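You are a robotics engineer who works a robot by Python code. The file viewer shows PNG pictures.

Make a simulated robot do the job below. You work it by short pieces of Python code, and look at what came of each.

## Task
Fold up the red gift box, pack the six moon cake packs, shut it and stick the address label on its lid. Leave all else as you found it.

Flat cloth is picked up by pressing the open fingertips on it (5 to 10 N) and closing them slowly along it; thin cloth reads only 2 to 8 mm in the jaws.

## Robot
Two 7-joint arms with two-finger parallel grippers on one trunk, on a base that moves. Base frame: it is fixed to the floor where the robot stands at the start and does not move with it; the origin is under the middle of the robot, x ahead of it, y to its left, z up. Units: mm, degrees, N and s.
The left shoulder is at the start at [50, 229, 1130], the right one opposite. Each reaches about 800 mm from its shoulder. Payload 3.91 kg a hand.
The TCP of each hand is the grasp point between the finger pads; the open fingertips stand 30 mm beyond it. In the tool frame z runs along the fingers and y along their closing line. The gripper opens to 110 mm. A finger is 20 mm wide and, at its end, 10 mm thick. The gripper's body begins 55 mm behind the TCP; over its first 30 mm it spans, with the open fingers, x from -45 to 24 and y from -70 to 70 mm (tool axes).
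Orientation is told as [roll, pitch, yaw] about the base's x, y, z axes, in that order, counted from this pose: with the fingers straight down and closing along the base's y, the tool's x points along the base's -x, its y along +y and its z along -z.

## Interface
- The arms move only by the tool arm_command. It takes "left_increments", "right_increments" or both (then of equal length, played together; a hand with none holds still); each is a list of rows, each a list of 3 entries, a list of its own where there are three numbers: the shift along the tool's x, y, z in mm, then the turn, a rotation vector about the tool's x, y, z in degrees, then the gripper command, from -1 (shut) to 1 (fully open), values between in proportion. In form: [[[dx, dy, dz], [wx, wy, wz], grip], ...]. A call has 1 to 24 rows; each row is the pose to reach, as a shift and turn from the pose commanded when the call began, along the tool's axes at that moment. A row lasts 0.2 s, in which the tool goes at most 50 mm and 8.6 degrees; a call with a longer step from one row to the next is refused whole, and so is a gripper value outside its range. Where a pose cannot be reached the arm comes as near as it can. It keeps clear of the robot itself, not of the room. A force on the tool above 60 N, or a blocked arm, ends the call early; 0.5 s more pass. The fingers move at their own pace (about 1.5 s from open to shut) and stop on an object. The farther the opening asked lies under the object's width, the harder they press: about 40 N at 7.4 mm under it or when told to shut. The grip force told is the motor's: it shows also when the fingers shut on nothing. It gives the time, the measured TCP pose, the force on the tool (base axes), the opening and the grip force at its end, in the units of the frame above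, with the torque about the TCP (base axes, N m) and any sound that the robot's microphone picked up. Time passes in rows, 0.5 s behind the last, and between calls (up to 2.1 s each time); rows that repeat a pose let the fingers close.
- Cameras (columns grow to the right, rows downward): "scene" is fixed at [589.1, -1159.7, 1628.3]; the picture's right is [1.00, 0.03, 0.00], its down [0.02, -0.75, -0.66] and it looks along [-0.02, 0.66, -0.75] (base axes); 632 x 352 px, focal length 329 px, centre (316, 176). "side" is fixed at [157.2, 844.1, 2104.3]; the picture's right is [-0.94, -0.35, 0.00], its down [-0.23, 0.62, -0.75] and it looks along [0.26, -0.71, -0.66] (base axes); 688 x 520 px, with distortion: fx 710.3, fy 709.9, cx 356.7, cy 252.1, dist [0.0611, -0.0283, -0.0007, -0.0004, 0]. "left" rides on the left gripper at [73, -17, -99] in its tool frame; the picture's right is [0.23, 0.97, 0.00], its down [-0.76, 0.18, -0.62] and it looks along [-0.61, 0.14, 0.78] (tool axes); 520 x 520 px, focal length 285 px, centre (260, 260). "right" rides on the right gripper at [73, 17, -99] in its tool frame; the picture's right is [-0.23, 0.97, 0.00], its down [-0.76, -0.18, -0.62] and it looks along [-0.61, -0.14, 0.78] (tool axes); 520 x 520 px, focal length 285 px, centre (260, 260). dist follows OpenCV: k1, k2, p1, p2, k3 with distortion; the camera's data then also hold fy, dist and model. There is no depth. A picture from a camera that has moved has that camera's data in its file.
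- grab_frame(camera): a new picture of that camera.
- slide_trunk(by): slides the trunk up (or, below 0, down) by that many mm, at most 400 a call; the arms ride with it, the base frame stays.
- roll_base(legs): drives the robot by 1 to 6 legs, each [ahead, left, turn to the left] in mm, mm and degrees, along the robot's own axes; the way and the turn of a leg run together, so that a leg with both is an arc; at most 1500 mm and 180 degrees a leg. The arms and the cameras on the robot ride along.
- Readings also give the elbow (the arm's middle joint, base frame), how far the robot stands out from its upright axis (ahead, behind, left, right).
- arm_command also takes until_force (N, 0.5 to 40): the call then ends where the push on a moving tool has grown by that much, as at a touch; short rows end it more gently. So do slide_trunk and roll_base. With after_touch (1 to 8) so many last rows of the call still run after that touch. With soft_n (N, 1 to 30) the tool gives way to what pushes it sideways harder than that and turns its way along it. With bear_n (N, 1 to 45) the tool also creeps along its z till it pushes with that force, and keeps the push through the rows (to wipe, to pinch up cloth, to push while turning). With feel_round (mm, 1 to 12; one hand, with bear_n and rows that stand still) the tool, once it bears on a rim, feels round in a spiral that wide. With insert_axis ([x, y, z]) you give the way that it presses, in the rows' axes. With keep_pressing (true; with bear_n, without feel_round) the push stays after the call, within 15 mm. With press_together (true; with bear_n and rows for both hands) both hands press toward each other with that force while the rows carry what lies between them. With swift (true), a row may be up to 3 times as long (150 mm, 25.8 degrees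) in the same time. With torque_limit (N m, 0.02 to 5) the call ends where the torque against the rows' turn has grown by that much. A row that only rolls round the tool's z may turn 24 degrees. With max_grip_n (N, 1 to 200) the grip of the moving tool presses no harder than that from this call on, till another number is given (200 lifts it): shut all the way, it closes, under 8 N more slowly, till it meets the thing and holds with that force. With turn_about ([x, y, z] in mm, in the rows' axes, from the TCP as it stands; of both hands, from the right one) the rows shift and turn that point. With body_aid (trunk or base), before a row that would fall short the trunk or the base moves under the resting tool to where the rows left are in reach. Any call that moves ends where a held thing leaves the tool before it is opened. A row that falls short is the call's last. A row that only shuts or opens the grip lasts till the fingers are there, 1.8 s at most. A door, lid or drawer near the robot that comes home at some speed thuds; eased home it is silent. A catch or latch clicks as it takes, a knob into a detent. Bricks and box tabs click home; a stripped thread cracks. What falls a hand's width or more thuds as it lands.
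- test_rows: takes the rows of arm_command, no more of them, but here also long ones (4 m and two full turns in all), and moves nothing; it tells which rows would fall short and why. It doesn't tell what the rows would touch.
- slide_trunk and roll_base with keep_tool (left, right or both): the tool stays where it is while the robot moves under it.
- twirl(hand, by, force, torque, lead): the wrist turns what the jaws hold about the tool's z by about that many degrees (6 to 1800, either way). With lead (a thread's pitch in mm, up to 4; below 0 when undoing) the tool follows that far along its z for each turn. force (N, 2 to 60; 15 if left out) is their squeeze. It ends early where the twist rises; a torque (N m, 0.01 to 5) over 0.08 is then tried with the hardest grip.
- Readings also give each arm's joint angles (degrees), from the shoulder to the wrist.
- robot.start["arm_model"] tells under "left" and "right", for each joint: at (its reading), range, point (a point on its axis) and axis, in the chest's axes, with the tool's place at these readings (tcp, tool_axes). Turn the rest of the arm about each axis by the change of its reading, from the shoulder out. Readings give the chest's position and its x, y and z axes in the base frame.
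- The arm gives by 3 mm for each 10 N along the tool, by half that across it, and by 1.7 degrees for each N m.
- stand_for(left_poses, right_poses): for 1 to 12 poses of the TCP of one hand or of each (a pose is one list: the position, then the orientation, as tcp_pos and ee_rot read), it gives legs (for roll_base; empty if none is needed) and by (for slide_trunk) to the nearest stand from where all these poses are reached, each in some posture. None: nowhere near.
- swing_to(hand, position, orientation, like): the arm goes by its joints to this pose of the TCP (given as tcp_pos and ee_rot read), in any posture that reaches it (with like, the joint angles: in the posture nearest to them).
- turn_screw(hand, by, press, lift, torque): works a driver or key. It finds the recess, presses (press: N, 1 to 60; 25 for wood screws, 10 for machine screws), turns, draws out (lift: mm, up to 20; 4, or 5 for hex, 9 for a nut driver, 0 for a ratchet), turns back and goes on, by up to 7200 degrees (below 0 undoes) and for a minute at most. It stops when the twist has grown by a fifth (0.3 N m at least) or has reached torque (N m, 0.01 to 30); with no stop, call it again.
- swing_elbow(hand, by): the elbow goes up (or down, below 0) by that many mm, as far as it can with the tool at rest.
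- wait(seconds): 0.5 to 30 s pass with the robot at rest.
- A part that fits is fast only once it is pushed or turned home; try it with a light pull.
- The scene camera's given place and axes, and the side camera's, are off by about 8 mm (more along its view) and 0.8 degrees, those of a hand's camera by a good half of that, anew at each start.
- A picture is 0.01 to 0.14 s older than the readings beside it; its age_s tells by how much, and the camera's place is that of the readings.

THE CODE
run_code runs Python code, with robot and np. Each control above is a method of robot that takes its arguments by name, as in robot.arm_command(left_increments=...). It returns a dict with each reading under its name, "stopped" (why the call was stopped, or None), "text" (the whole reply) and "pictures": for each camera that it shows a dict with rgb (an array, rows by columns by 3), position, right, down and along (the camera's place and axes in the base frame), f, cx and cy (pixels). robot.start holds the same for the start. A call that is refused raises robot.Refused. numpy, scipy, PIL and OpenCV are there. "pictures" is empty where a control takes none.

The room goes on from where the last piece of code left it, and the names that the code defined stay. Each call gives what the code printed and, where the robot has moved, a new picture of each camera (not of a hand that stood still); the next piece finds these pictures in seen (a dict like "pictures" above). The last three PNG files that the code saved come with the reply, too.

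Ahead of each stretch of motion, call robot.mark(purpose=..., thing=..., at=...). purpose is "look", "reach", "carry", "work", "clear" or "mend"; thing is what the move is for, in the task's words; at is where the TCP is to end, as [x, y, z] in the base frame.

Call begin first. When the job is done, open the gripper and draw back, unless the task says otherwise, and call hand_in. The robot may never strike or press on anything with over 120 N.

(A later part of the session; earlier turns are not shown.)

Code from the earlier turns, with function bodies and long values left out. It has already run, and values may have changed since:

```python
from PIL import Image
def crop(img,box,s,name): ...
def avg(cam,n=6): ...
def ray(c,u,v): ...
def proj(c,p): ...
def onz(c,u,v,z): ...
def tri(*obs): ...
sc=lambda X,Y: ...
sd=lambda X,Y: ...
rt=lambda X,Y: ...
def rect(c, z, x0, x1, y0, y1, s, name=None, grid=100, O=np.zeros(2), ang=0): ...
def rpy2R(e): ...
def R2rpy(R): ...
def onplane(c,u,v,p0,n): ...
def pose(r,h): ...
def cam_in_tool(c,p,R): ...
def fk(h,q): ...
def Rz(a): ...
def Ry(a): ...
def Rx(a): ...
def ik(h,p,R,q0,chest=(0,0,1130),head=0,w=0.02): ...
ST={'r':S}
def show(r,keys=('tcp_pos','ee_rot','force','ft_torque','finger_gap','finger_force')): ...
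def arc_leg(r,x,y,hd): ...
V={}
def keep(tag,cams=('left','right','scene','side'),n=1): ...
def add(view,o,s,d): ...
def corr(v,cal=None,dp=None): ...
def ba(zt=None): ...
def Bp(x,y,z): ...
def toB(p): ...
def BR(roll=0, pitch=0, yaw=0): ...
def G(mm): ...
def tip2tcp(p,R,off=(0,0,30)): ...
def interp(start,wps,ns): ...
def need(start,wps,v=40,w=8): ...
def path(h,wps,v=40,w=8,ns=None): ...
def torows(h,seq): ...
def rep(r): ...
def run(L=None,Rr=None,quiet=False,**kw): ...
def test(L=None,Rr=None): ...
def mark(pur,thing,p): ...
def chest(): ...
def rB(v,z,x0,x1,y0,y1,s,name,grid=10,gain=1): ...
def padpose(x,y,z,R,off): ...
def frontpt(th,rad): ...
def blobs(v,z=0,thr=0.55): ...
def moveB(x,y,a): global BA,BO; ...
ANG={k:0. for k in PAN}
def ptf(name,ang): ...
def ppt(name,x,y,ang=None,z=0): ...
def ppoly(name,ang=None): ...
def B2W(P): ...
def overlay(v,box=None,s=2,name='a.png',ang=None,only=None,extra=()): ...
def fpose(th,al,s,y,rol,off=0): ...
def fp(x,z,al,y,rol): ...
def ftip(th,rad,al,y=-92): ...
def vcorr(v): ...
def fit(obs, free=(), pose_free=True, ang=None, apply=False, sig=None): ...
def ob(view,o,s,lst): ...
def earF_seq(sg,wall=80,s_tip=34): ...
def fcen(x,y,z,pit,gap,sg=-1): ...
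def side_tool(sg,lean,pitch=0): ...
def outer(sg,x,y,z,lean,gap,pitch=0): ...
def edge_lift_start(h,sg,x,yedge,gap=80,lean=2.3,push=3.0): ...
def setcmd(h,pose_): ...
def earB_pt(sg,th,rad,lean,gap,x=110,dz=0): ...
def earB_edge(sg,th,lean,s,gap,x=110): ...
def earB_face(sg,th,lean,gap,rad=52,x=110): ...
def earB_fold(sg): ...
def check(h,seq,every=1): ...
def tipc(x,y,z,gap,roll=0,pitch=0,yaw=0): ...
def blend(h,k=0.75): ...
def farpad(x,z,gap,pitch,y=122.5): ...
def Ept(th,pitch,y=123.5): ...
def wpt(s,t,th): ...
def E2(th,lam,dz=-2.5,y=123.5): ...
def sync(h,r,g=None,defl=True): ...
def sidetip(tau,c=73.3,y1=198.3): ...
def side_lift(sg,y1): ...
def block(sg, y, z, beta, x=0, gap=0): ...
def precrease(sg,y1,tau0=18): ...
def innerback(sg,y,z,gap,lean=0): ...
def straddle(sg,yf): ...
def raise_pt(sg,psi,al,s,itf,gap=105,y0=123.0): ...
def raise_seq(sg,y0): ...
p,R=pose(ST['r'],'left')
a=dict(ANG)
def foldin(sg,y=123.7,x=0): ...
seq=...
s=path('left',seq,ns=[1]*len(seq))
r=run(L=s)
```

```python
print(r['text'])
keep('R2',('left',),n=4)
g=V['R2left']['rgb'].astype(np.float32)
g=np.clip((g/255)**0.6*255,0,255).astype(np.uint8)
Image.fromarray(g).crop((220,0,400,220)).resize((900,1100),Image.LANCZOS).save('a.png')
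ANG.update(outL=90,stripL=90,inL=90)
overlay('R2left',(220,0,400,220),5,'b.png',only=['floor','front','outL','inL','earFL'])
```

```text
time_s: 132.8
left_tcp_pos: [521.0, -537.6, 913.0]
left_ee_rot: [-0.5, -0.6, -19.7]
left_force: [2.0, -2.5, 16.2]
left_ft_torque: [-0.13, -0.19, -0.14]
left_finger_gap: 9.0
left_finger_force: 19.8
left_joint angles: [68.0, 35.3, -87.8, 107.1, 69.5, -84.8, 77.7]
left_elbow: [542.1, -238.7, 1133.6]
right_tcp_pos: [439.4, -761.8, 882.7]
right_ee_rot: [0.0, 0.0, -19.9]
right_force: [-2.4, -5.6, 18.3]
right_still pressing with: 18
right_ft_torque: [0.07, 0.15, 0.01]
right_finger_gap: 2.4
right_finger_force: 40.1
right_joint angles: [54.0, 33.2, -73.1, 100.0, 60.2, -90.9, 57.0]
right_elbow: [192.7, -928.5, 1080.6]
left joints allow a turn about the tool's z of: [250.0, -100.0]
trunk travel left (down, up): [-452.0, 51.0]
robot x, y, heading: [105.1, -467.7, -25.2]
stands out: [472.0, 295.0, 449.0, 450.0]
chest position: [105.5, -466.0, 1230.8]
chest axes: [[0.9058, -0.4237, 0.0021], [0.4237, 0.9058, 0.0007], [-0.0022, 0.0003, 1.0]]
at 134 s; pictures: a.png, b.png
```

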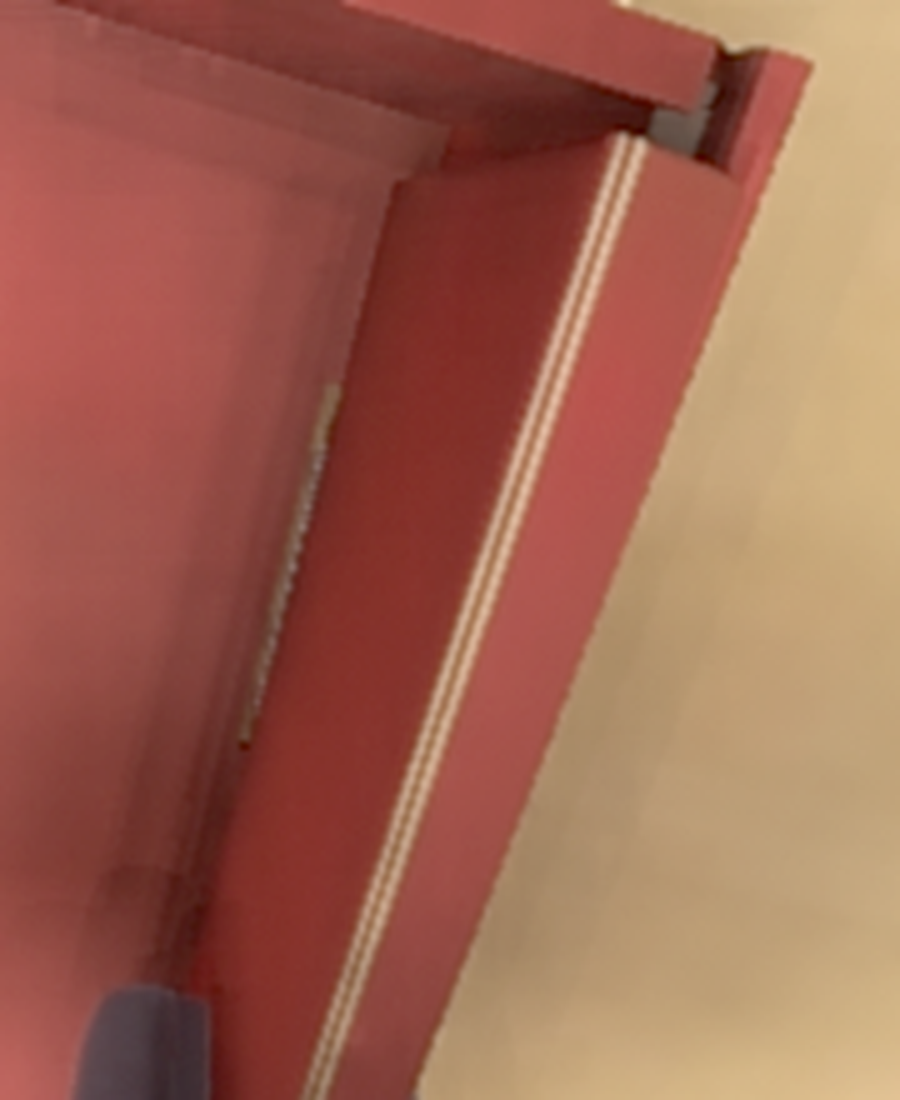

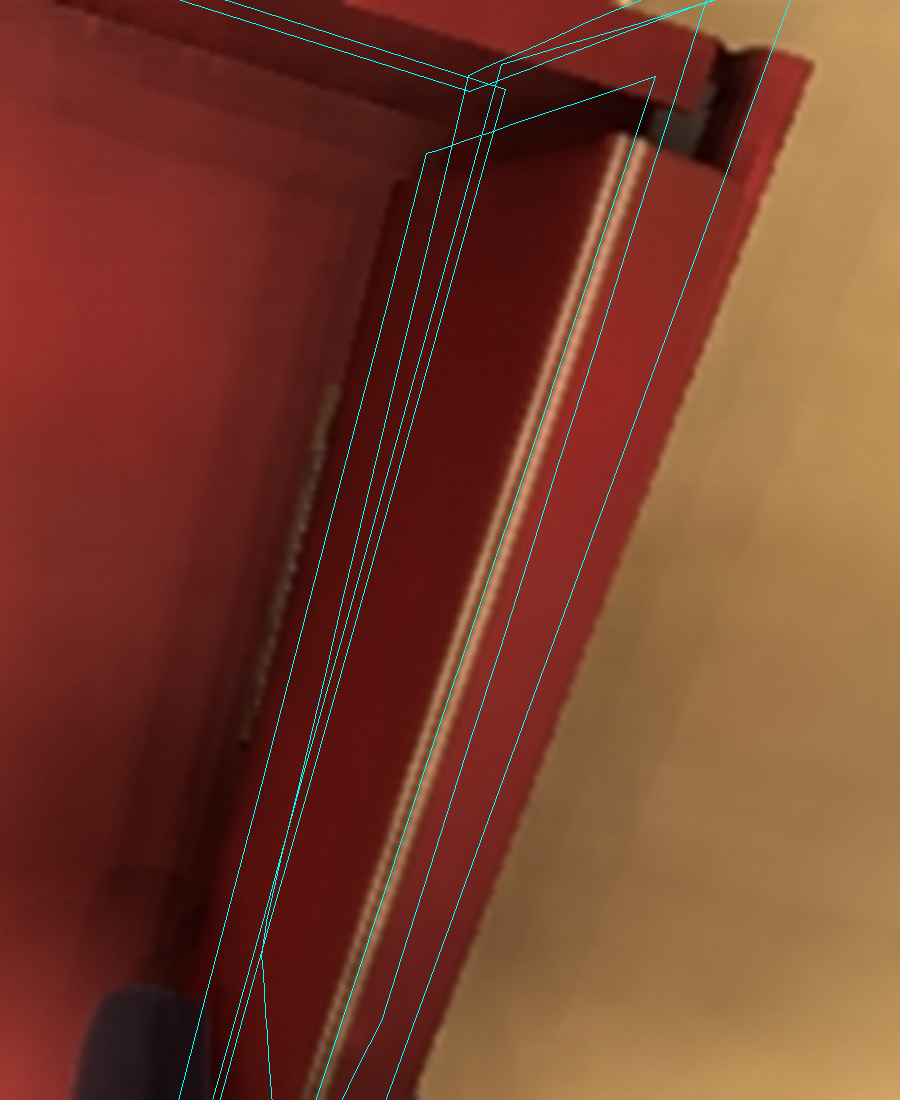

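```python
seq=[tipc(0.5,119.5,z,0) for z in (19,15,11,7,3,3)]
mark('work','red gift box: press the left tabs into their slots',seq[-1][0])
r=run(L=path('left',seq,ns=[1]*len(seq)),max_grip_n=12)
keep('R3',('left',),n=3)
g=V['R3left']['rgb'].astype(np.float32)
g=np.clip((g/255)**0.6*255,0,255).astype(np.uint8)
Image.fromarray(g).crop((220,0,400,220)).resize((900,1100),Image.LANCZOS).save('a.png')
```

```text
t 134.9 stopped: None
  L tcpB [  1.9 119.1  47.2] tipB [  2.2 119.1  17.2] rpyB [-0.  -0.5 -0.2] F [-1.1 -0.2 27.2] T [ 0.29 -0.04 -0.08] gap 9.0 20.0 err [ 1.4 -0.4 14.2] q [67, 35, -88, 106, 68, -84, 77]
  R tcpB [  -0.4 -119.8   29.7] tipB [  -0.4 -119.8   -0.3] rpyB [ 0.   0.  -0.2] F [ 0.2 -4.2 17.3] T [0.05 0.19 0.04] gap 2.4 39.5 err [ 0.5 -1.7  7.6] q [54, 33, -73, 100, 60, -91, 57]
  >> left joints allow a turn about the tool's z of: [250.0, -100.0]
at 135 s; pictures: scene, left, side, a.png
```

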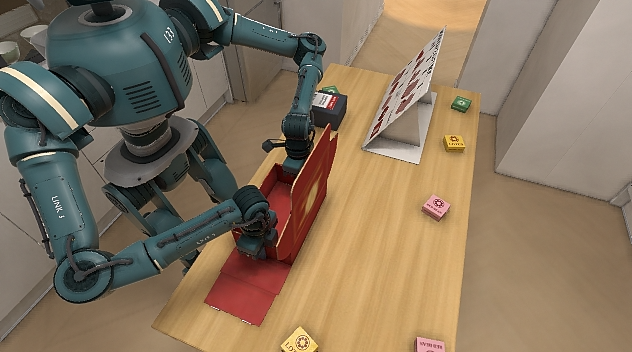

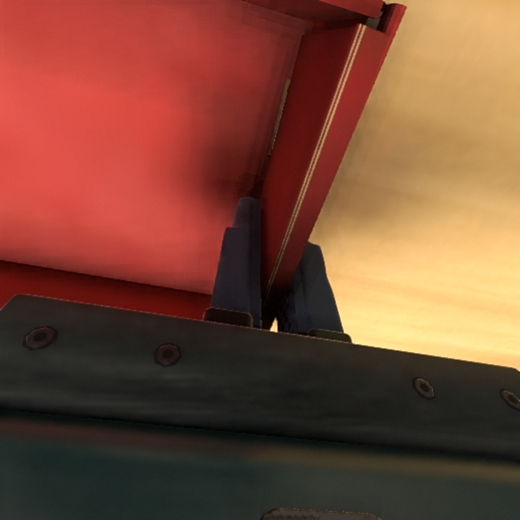

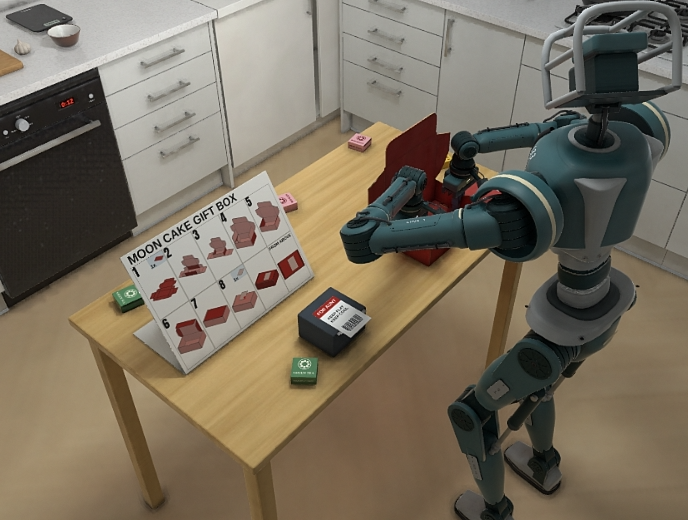

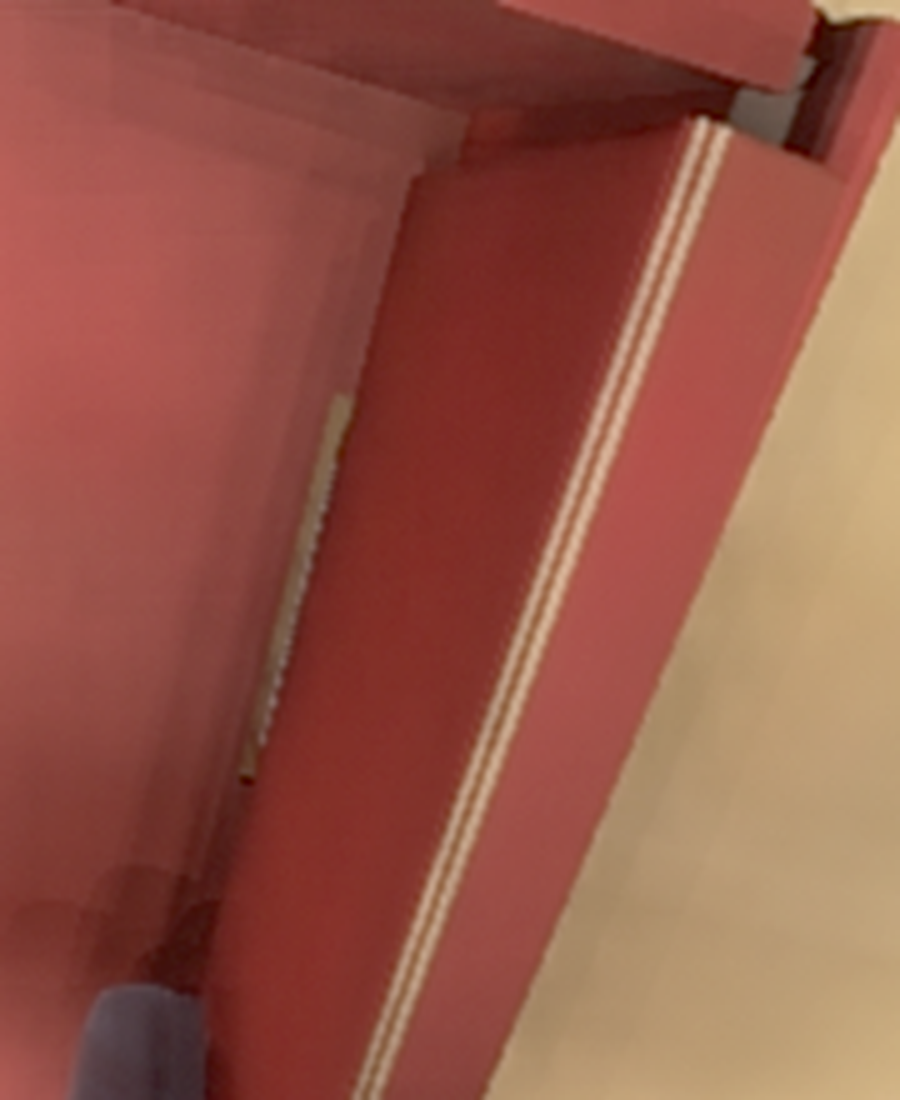

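```python
print([k for k in r.keys()])
print(r['text'])
f=robot.grab_frame(camera='left'); print(f['text']); print(f.keys())
keep('R3',('left','scene'),n=8)
g=V['R3left']['rgb'].astype(np.float32)
g=np.clip((g/255)**0.55*255,0,255).astype(np.uint8)
Image.fromarray(g).crop((250,60,320,170)).resize((840,1320),Image.BICUBIC).save('a.png')
Image.fromarray(g).crop((330,0,420,70)).resize((1080,840),Image.BICUBIC).save('b.png')
g=V['R3scene']['rgb'].astype(np.float32)
g=np.clip((g/255)**0.55*255,0,255).astype(np.uint8)
Image.fromarray(g).crop((245,135,335,225)).resize((1080,1080),Image.BICUBIC).save('c.png')
```

```text
['stopped', 'text', 'time_s', 'left_tcp_pos', 'left_ee_rot', 'left_force', 'left_ft_torque', 'left_finger_gap', 'left_finger_force', 'left_joint angles', 'left_elbow', 'right_tcp_pos', 'right_ee_rot', 'right_force', 'right_still pressing with', 'right_ft_torque', 'right_finger_gap', 'right_finger_force', 'right_joint angles', 'right_elbow', "left joints allow a turn about the tool's z of", 'trunk travel left (down, up)', 'robot x, y, heading', 'stands out', 'chest position', 'chest axes', 'pictures']
time_s: 134.9
left_tcp_pos: [522.2, -537.6, 900.2]
left_ee_rot: [0.0, -0.5, -19.9]
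left_force: [-1.1, 0.2, 27.2]
left_ft_torque: [0.26, -0.14, -0.08]
left_finger_gap: 9.0
left_finger_force: 20.0
left_joint angles: [66.8, 34.7, -88.5, 105.7, 68.0, -83.8, 77.1]
left_elbow: [541.1, -238.8, 1128.5]
right_tcp_pos: [439.4, -761.7, 882.7]
right_ee_rot: [0.0, 0.0, -19.9]
right_force: [-1.2, -4.0, 17.3]
right_still pressing with: 18
right_ft_torque: [0.11, 0.16, 0.04]
right_finger_gap: 2.4
right_finger_force: 39.5
right_joint angles: [54.0, 33.1, -73.1, 99.9, 60.2, -90.9, 56.9]
right_elbow: [192.7, -928.5, 1080.6]
left joints allow a turn about the tool's z of: [250.0, -100.0]
trunk travel left (down, up): [-452.0, 51.0]
robot x, y, heading: [105.1, -467.7, -25.2]
stands out: [472.0, 295.0, 446.0, 450.0]
chest position: [104.7, -467.5, 1231.9]
chest axes: [[0.9058, -0.4236, 0.003], [0.4236, 0.9059, 0.0006], [-0.0029, 0.0007, 1.0]]
taken
dict_keys(['stopped', 'text', 'taken', 'pictures'])
at 135 s; pictures: a.png, b.png, c.png
```

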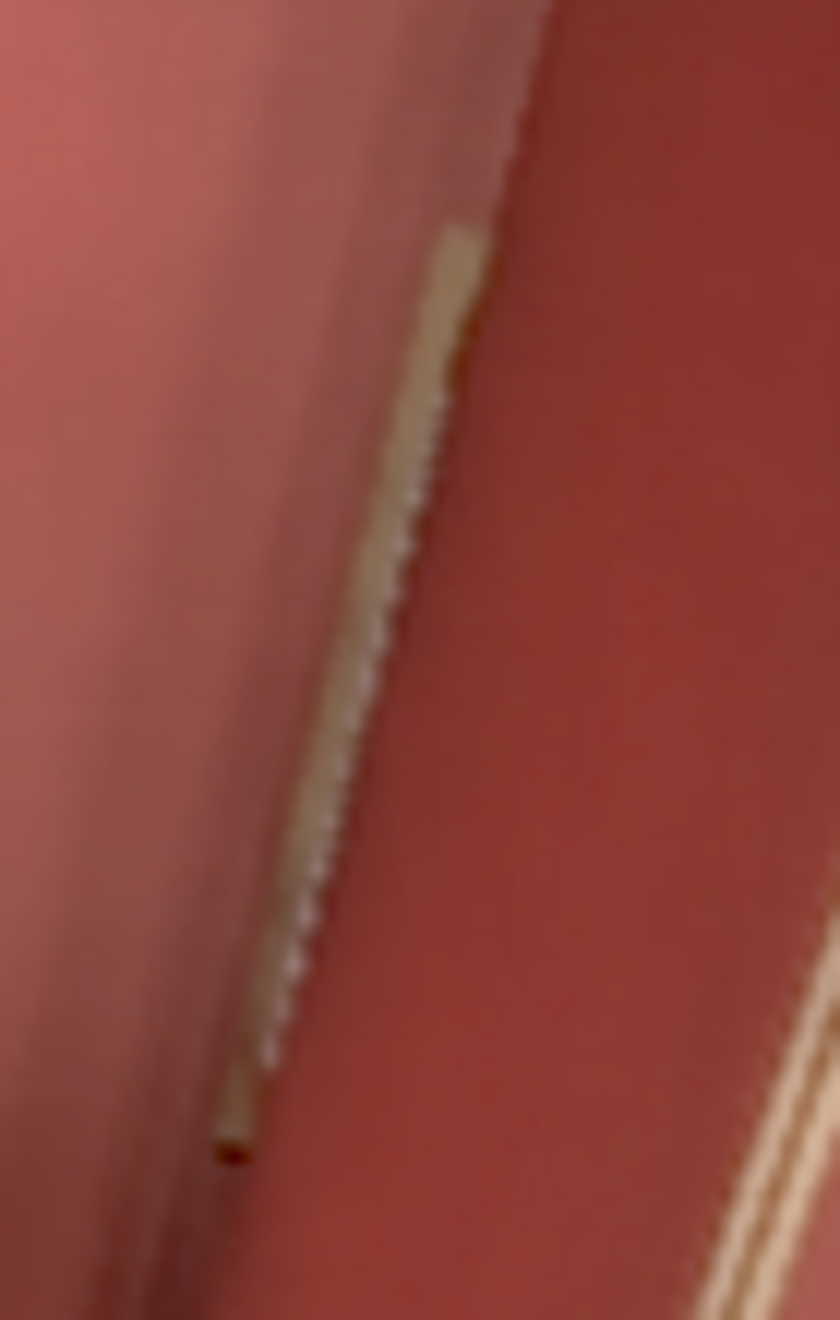

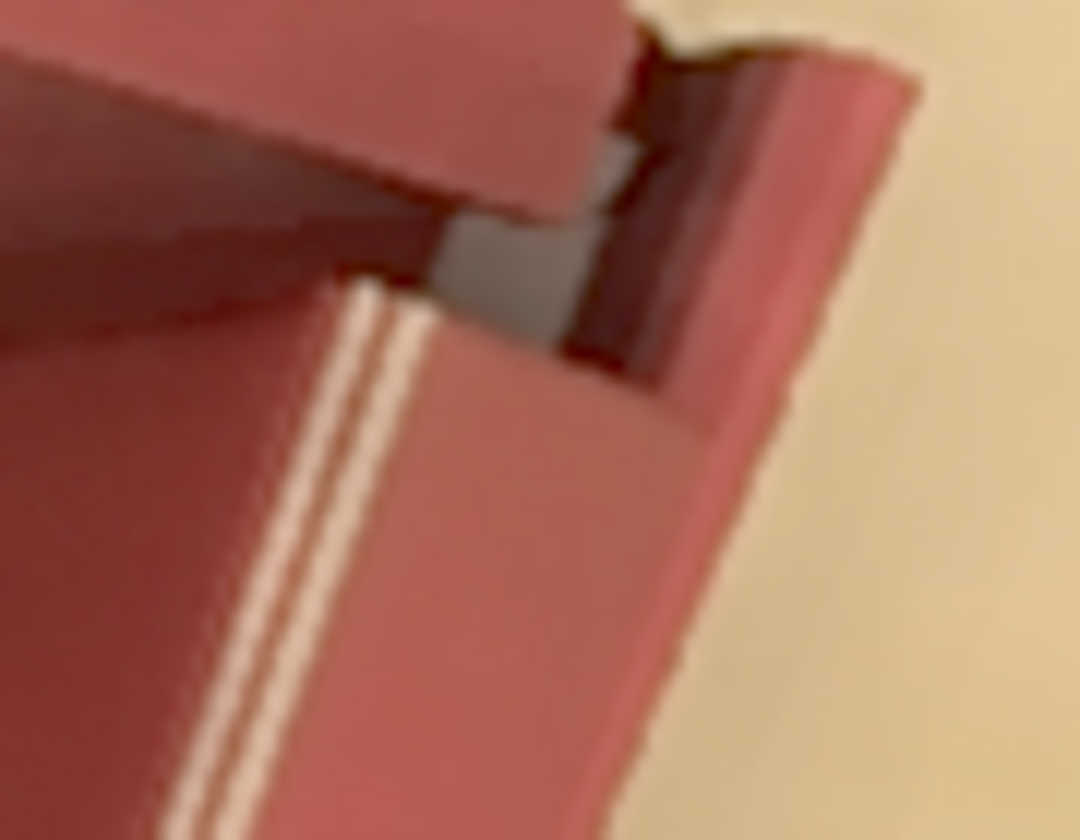

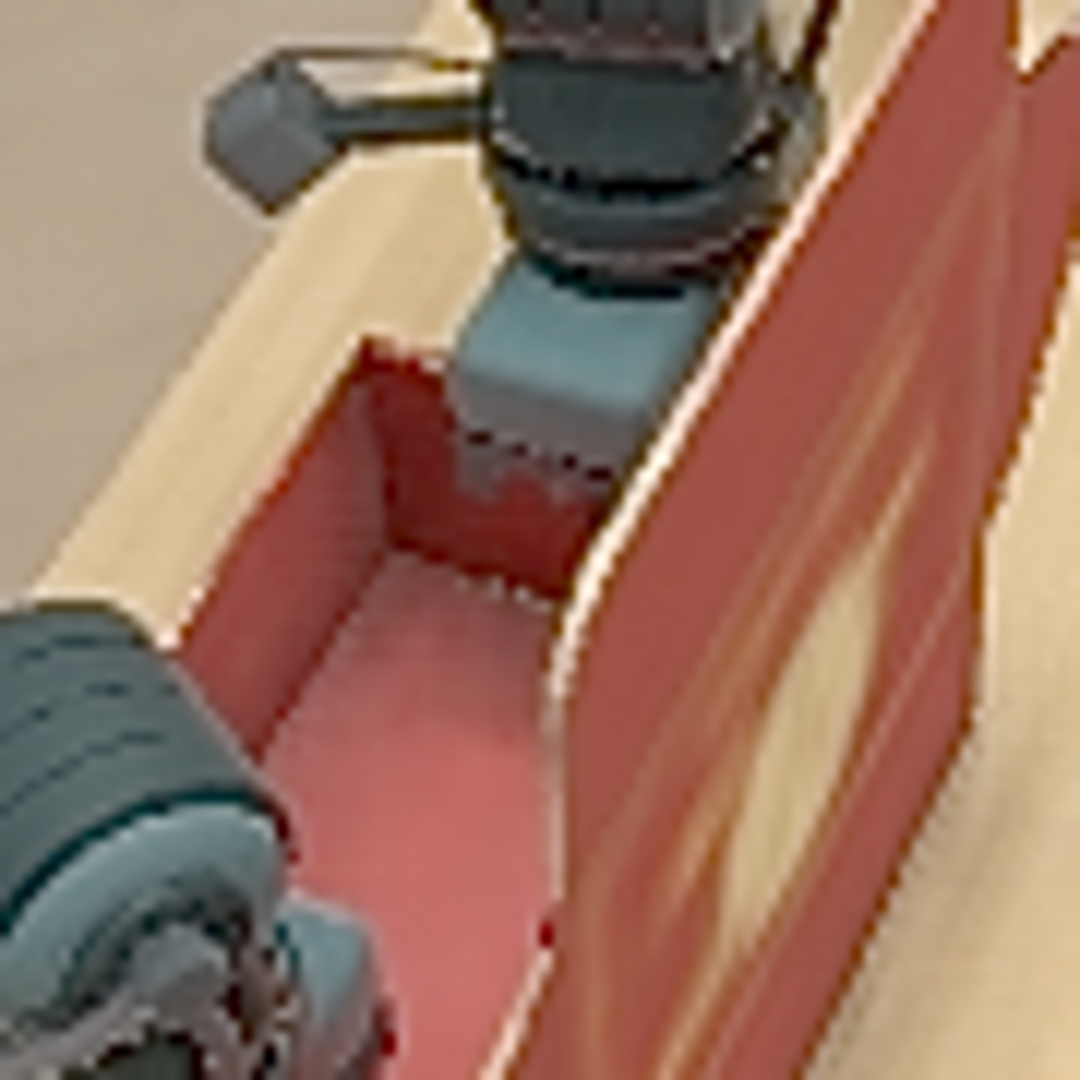

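```python
seq=[tipc(1.0,119.0,10,13),tipc(1.0,119.0,10,13),tipc(1.0,119.0,10,13)]
mark('work','red gift box: let the left tabs drop into their slots',seq[-1][0])
r=run(L=seq,max_grip_n=200)
def lookL(tag):
    keep(tag,('left',),n=4)
    g=V[tag+'left']['rgb'].astype(np.float32)
    g=np.clip((g/255)**0.55*255,0,255).astype(np.uint8)
    Image.fromarray(g).crop((230,0,450,220)).resize((1320,1320),Image.BICUBIC).save('a.png')
lookL('R4')
```

```text
t 135.8 stopped: None
  L tcpB [ -1.  119.9  39.6] tipB [ -1.  119.9   9.6] rpyB [0.  0.  0.1] F [-0.6 -2.8 -0.9] T [-0.06  0.02 -0.05] gap 13.3 0.7 err [-2.   0.9 -0.4] q [66, 35, -89, 106, 68, -83, 77]
  R tcpB [  -0.  -119.5   28.8] tipB [   0.  -119.5   -1.2] rpyB [ 0.  -0.1 -0.2] F [-1.1 -2.8 17.8] T [0.01 0.17 0.03] gap 2.4 40.0 err [ 0.9 -1.4  6.7] q [54, 33, -73, 100, 60, -91, 57]
  >> left joints allow a turn about the tool's z of: [250.0, -100.0]
at 136 s; pictures: scene, left, side, a.png
```

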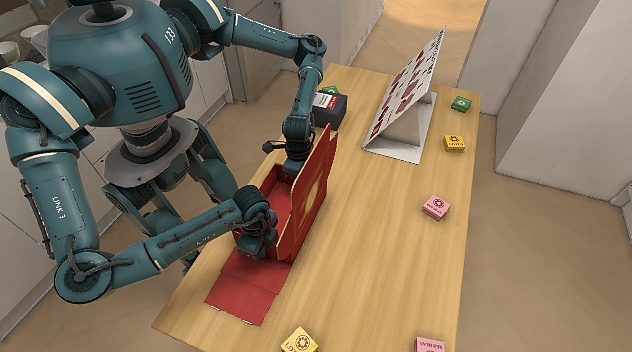

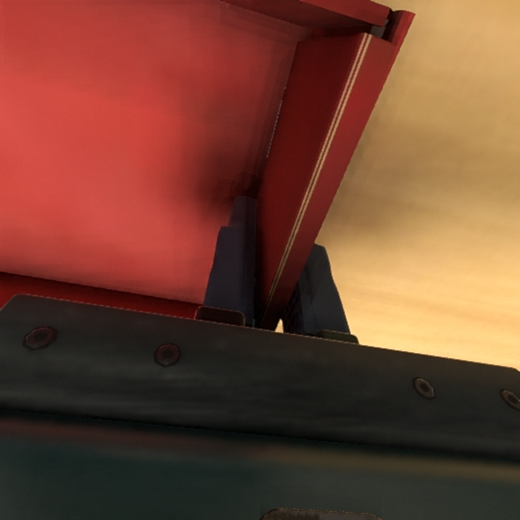

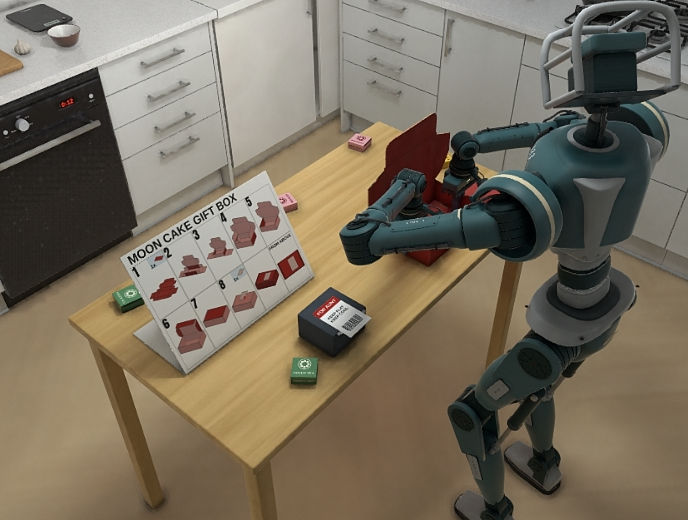

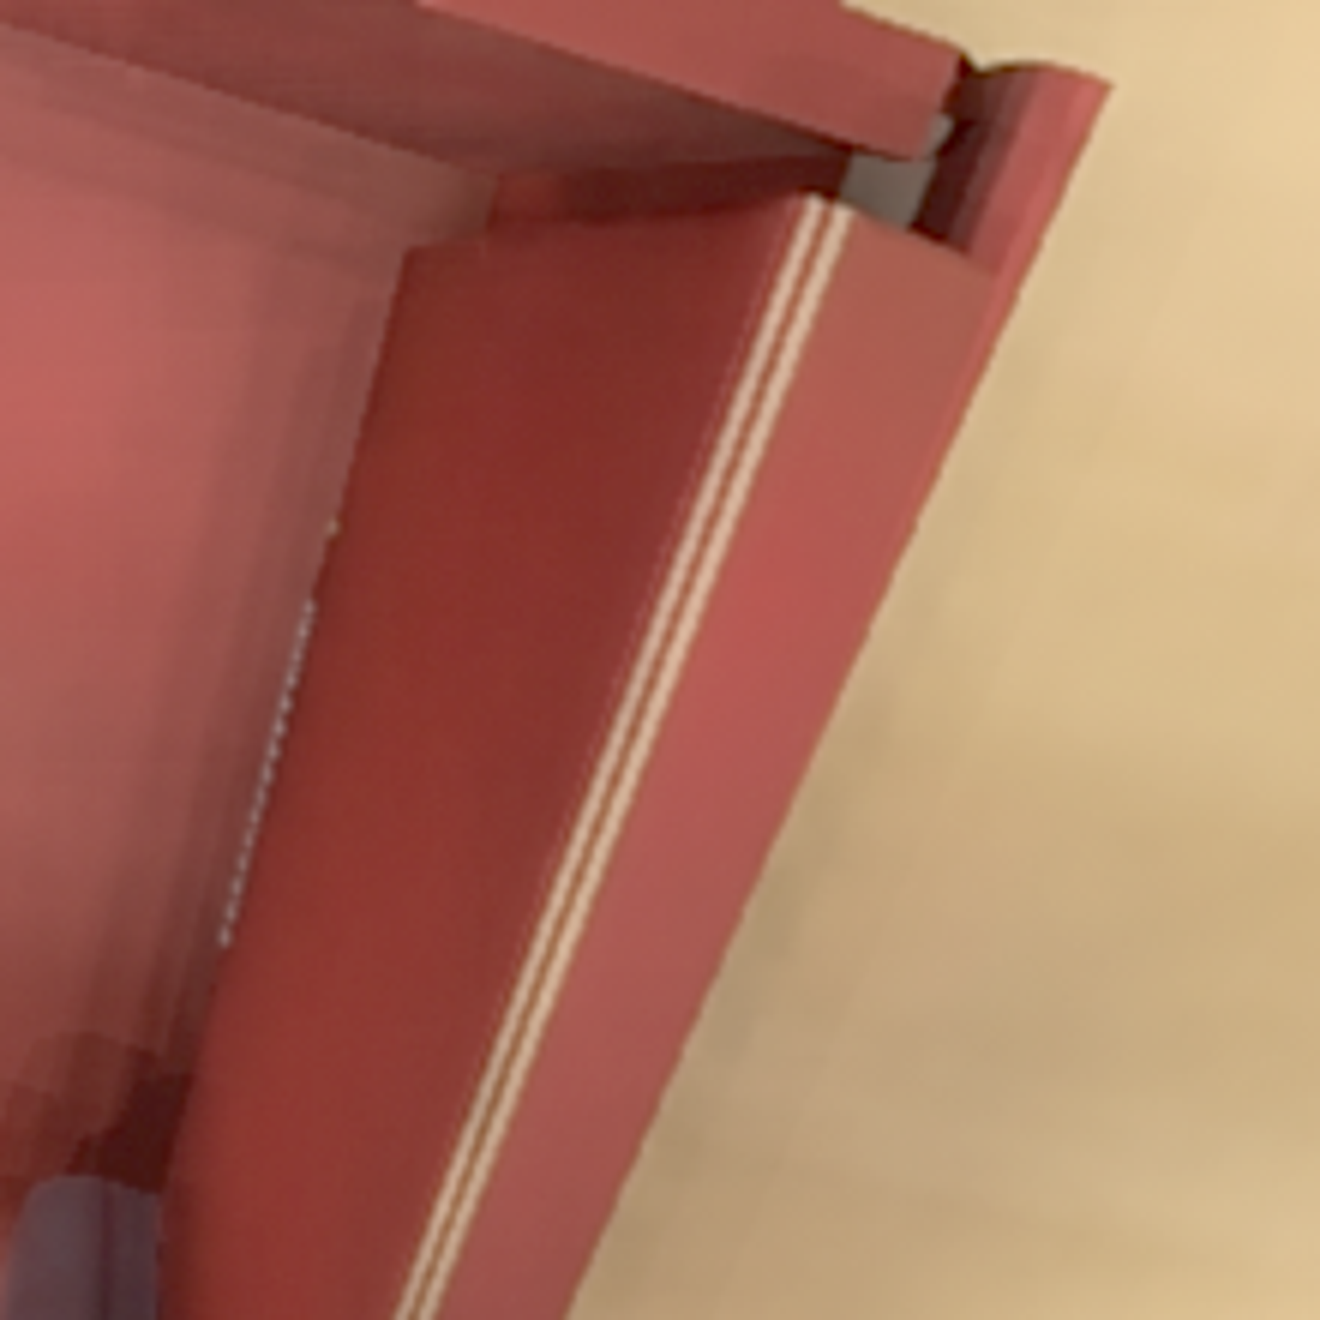

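```python
def toppress(sg,y=119.5,gap=9.8): return [tipc(x,sg*y,z,gap,pitch=p) for x,z,p in [(5,12,-7.5),(11,16,-15),(17,19,-22.5),(23,20,-30),(23,16,-30),(23,13,-30),(23,10,-30),(23,7,-30),(23,5,-30)]]
seq=toppress(1)
check('left',seq)
t=test(L=seq)
```

```text
0 [  5. 119.  12.] 10 [ 66.  36. -90. 111.  59. -83.  82.] 0.0
1 [ 11. 119.  16.] 10 [ 65.  37. -91. 115.  50. -83.  87.] 0.0
2 [ 17. 120.  19.] 10 [ 64.  37. -93. 118.  40. -84.  91.] 0.0
3 [ 23. 120.  20.] 10 [ 63.  37. -95. 120.  30. -85.  95.] 0.0
4 [ 23. 120.  16.] 10 [ 62.  37. -96. 120.  29. -84.  95.] 0.0
5 [ 23. 120.  13.] 10 [ 62.  37. -96. 119.  29. -84.  95.] 0.0
6 [ 23. 120.  10.] 10 [ 62.  37. -96. 119.  29. -84.  95.] 0.0
7 [ 23. 120.   7.] 10 [ 62.  37. -96. 119.  28. -83.  95.] 0.0
8 [ 23. 120.   5.] 10 [ 61.  37. -96. 119.  28. -83.  95.] 0.0
every row is in reach
at 136 s; pictures: scene, side
```

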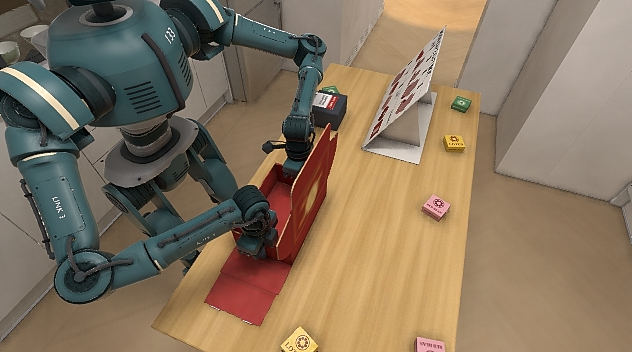

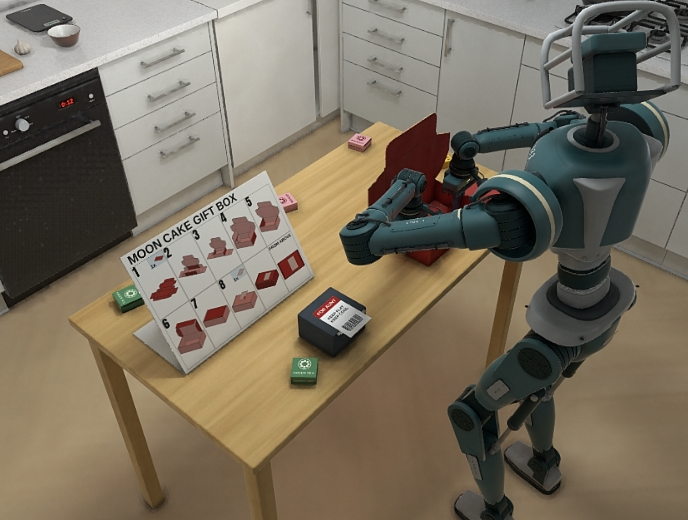

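```python
mark('work','red gift box: press the top of the left wall down till the tabs click',seq[-1][0])
r=run(L=seq)
keep('R5',('left','scene'),n=3)
g=V['R5left']['rgb'].astype(np.float32)
g=np.clip((g/255)**0.6*255,0,255).astype(np.uint8)
Image.fromarray(g).resize((1040,1040),Image.BICUBIC).save('a.png')
```

```text
t 137.9 stopped: None
  L tcpB [  6.1 119.8  41. ] tipB [ 21.  119.7  14.9] rpyB [ -0.3 -29.7   0. ] F [-1.8  0.3 20.2] T [-0.1   0.59 -0.14] gap 10.2 4.1 err [-1.9  0.3 10. ] q [63, 37, -97, 119, 30, -83, 96]
  R tcpB [   2.2 -116.8   29. ] tipB [   2.3 -116.9   -1. ] rpyB [-0.1 -0.1 -0.5] F [ 2.6  1.8 18.8] T [-0.05  0.24 -0.12] gap 2.4 40.3 err [3.1 1.2 6.9] q [54, 33, -73, 100, 60, -91, 57]
  >> left joints allow a turn about the tool's z of: [310.0, -140.0]
at 138 s; pictures: scene, left, side, a.png
```

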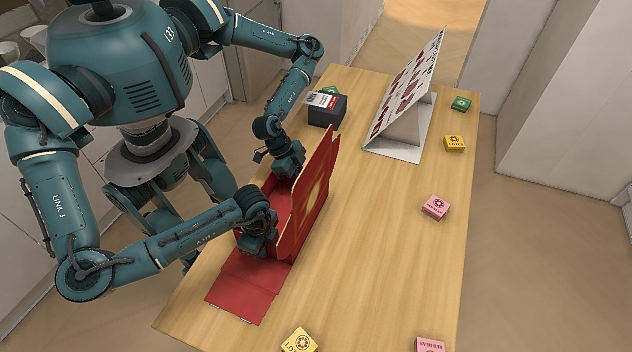

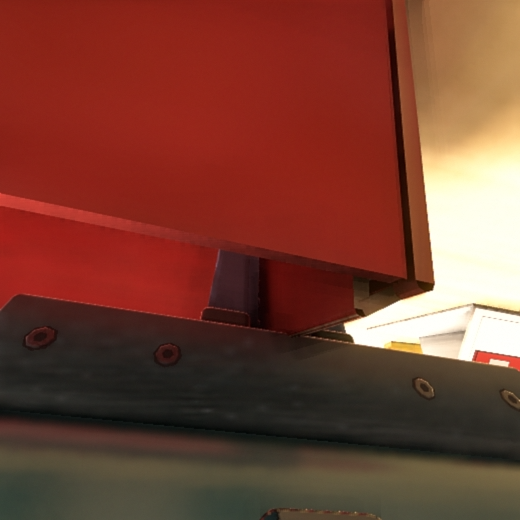

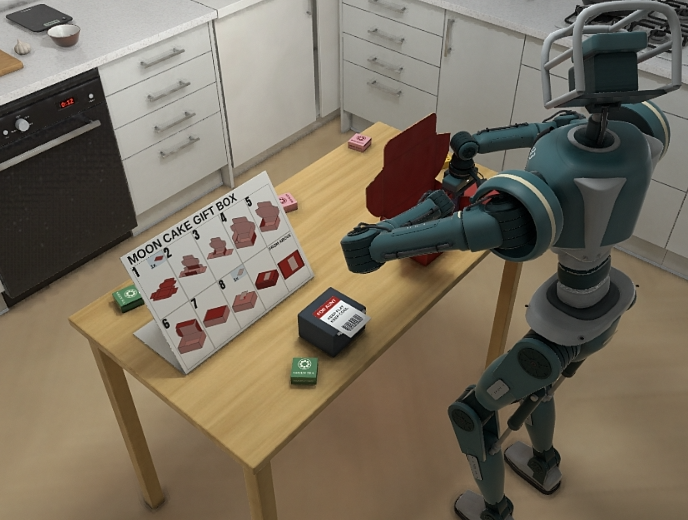

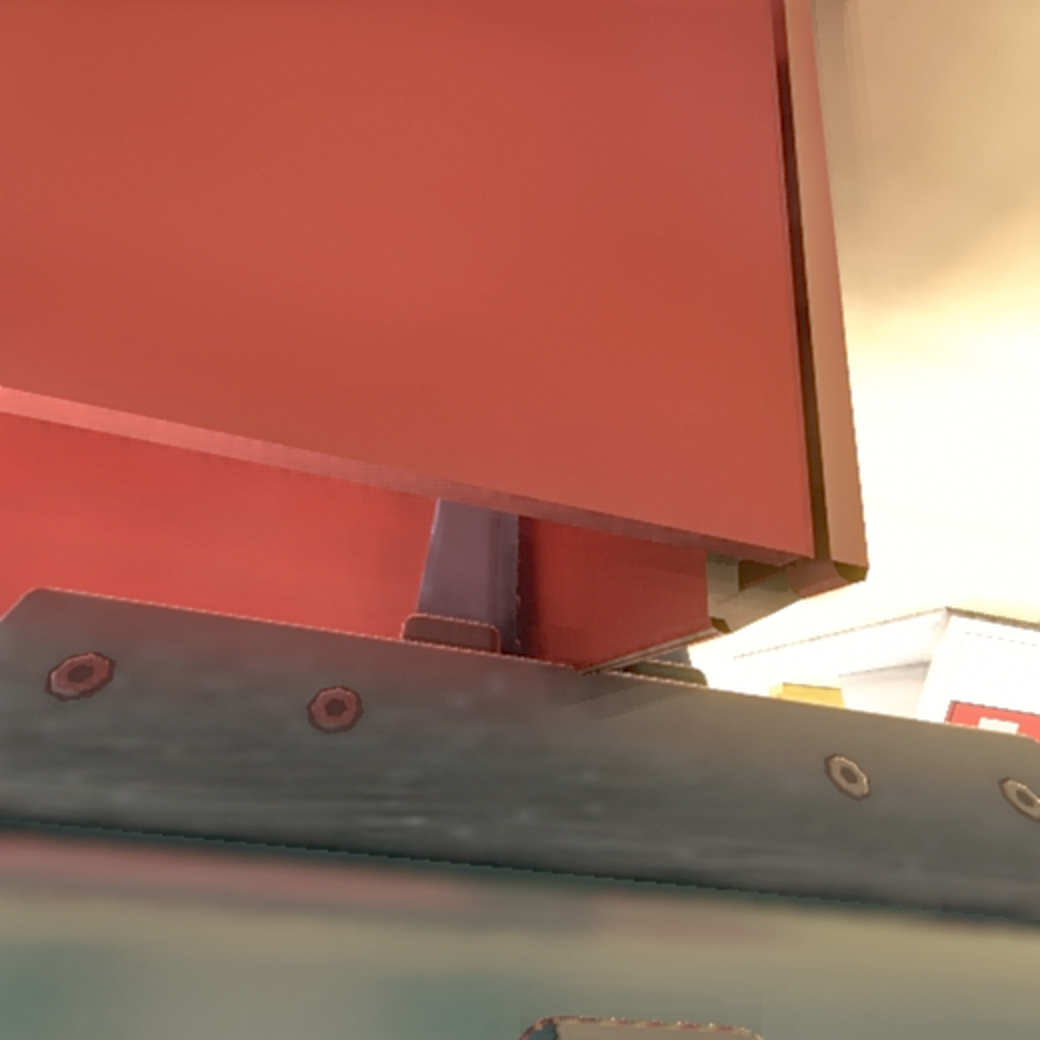

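```python
keep('R5',('left','right','scene'),n=6)
g=V['R5left']['rgb'].astype(np.float32)
g=np.clip((g/255)**0.5*255,0,255).astype(np.uint8)
Image.fromarray(g).crop((280,240,450,350)).resize((1360,880),Image.BICUBIC).save('a.png')
g=V['R5scene']['rgb'].astype(np.float32)
g=np.clip((g/255)**0.55*255,0,255).astype(np.uint8)
Image.fromarray(g).crop((245,135,335,225)).resize((1080,1080),Image.BICUBIC).save('b.png')
overlay('R5right',None,2,'c.png',only=['floor','front','back','earFR','earBR','outR'])
```

```text
at 138 s; pictures: a.png, b.png, c.png
```

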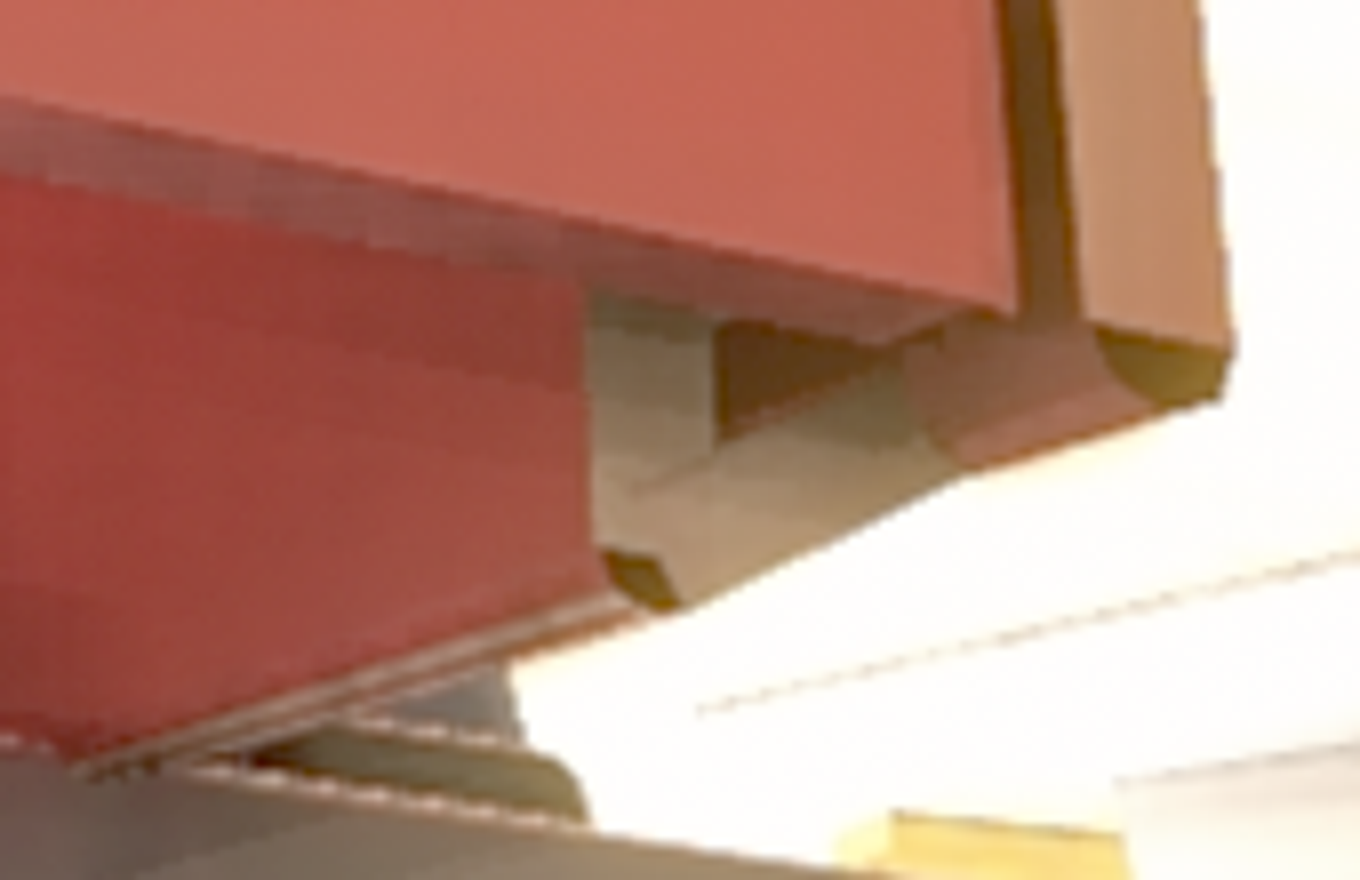

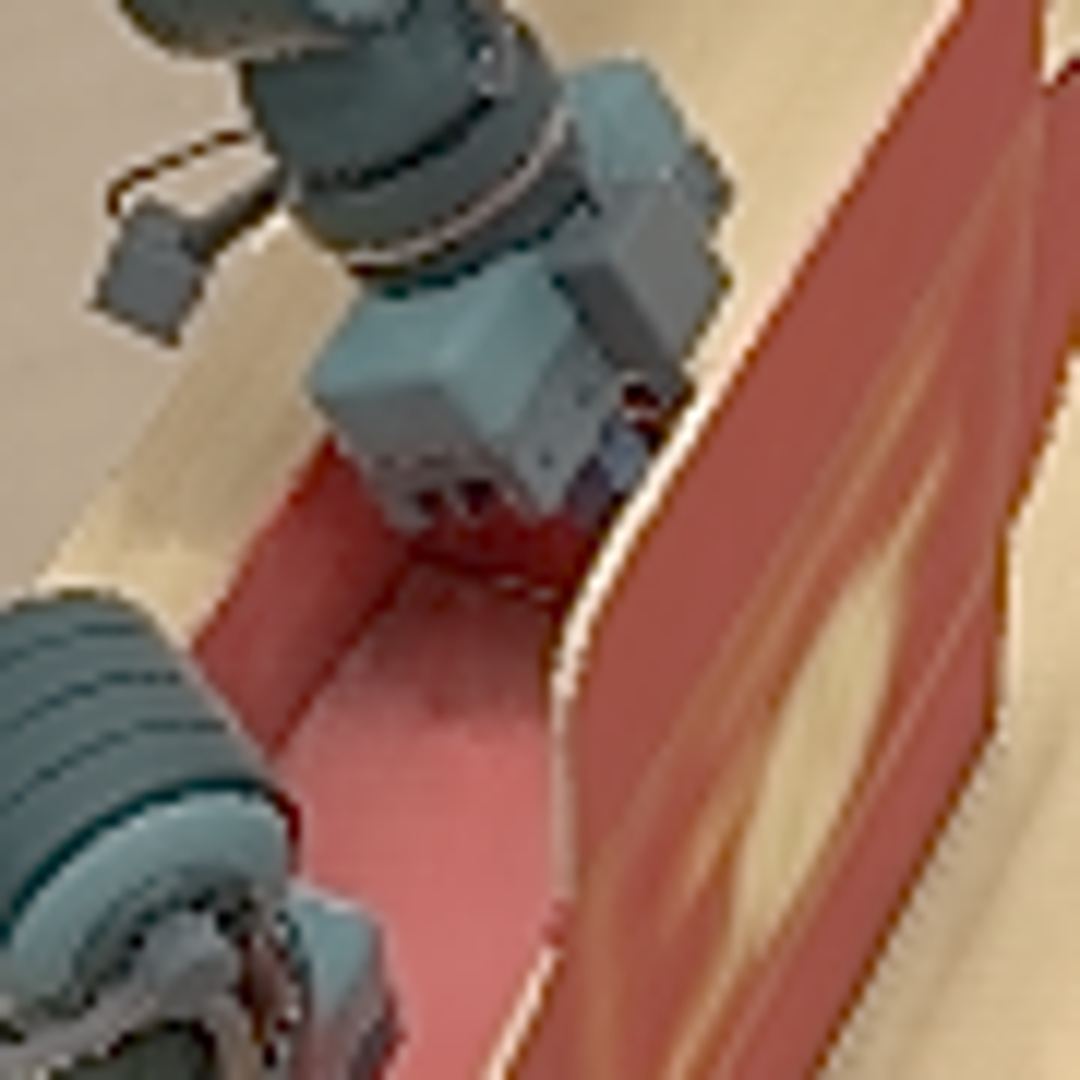

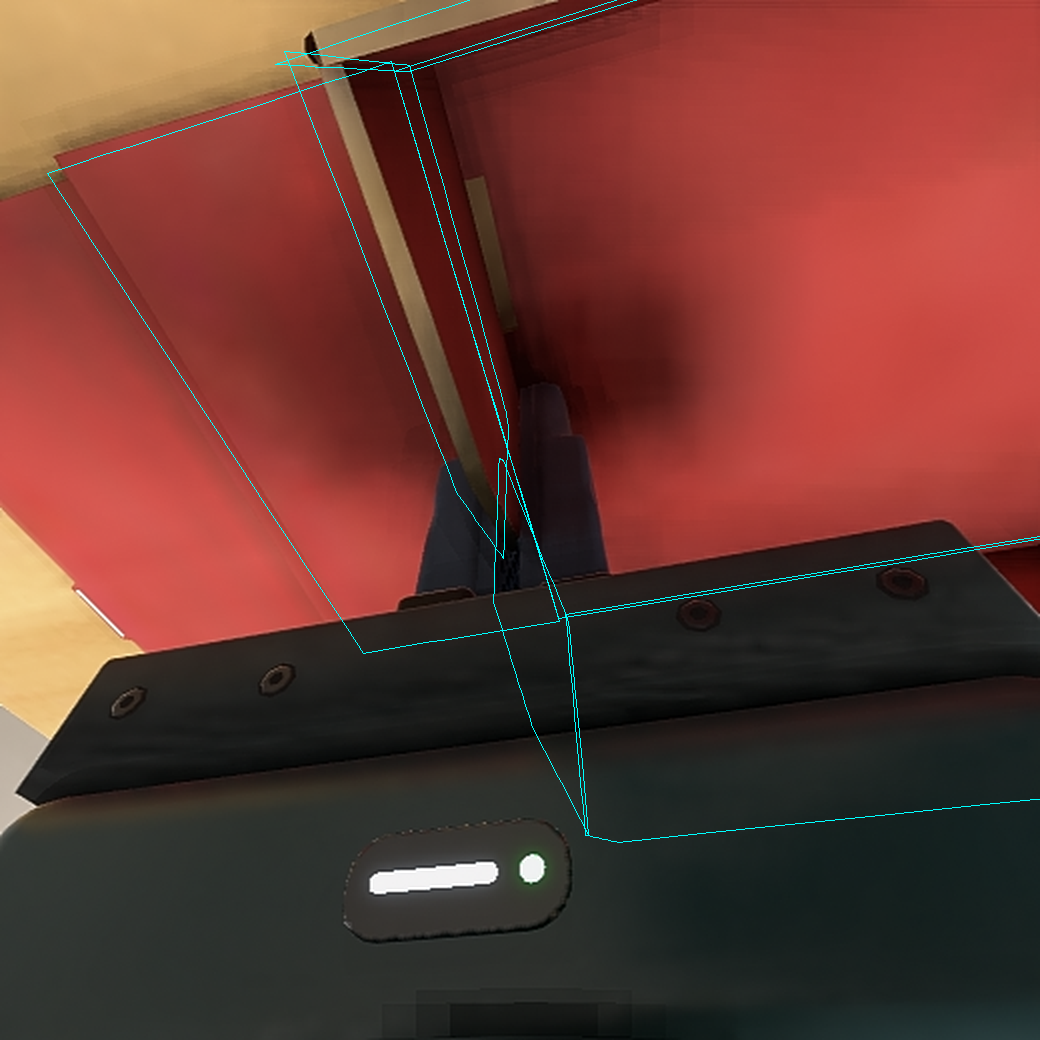

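```python
seq=[tipc(23,119.7,z,6.5,pitch=-30) for z in (5,4,2,0,0)]
mark('work','red gift box: press the left inner wall out and its top down till the tabs click',seq[-1][0])
r=run(L=seq)
def look2(tag):
    keep(tag,('left','scene'),n=4)
    g=V[tag+'left']['rgb'].astype(np.float32)
    g=np.clip((g/255)**0.5*255,0,255).astype(np.uint8)
    Image.fromarray(g).crop((280,240,450,350)).resize((1360,880),Image.BICUBIC).save('a.png')
    g=V[tag+'scene']['rgb'].astype(np.float32)
    g=np.clip((g/255)**0.55*255,0,255).astype(np.uint8)
    Image.fromarray(g).crop((245,135,335,225)).resize((720,720),Image.BICUBIC).save('b.png')
look2('R6')
```

```text
t 139.3 stopped: None
  L tcpB [  6.  120.1  40.6] tipB [ 20.8 120.   14.5] rpyB [ -0.3 -29.6   0. ] F [-3.3  3.4 30.9] T [ 0.08  0.86 -0.11] gap 9.2 15.6 err [-2.   0.4 14.6] q [63, 37, -97, 119, 30, -83, 96]
  R tcpB [   2.2 -116.8   29. ] tipB [   2.3 -116.9   -1. ] rpyB [-0.1 -0.1 -0.5] F [ 3.3  1.1 18.1] T [ 0.    0.29 -0.12] gap 2.4 40.0 err [3.1 1.2 6.9] q [54, 33, -73, 100, 60, -91, 57]
  >> left joints allow a turn about the tool's z of: [310.0, -140.0]
at 139 s; pictures: scene, side, a.png, b.png
```

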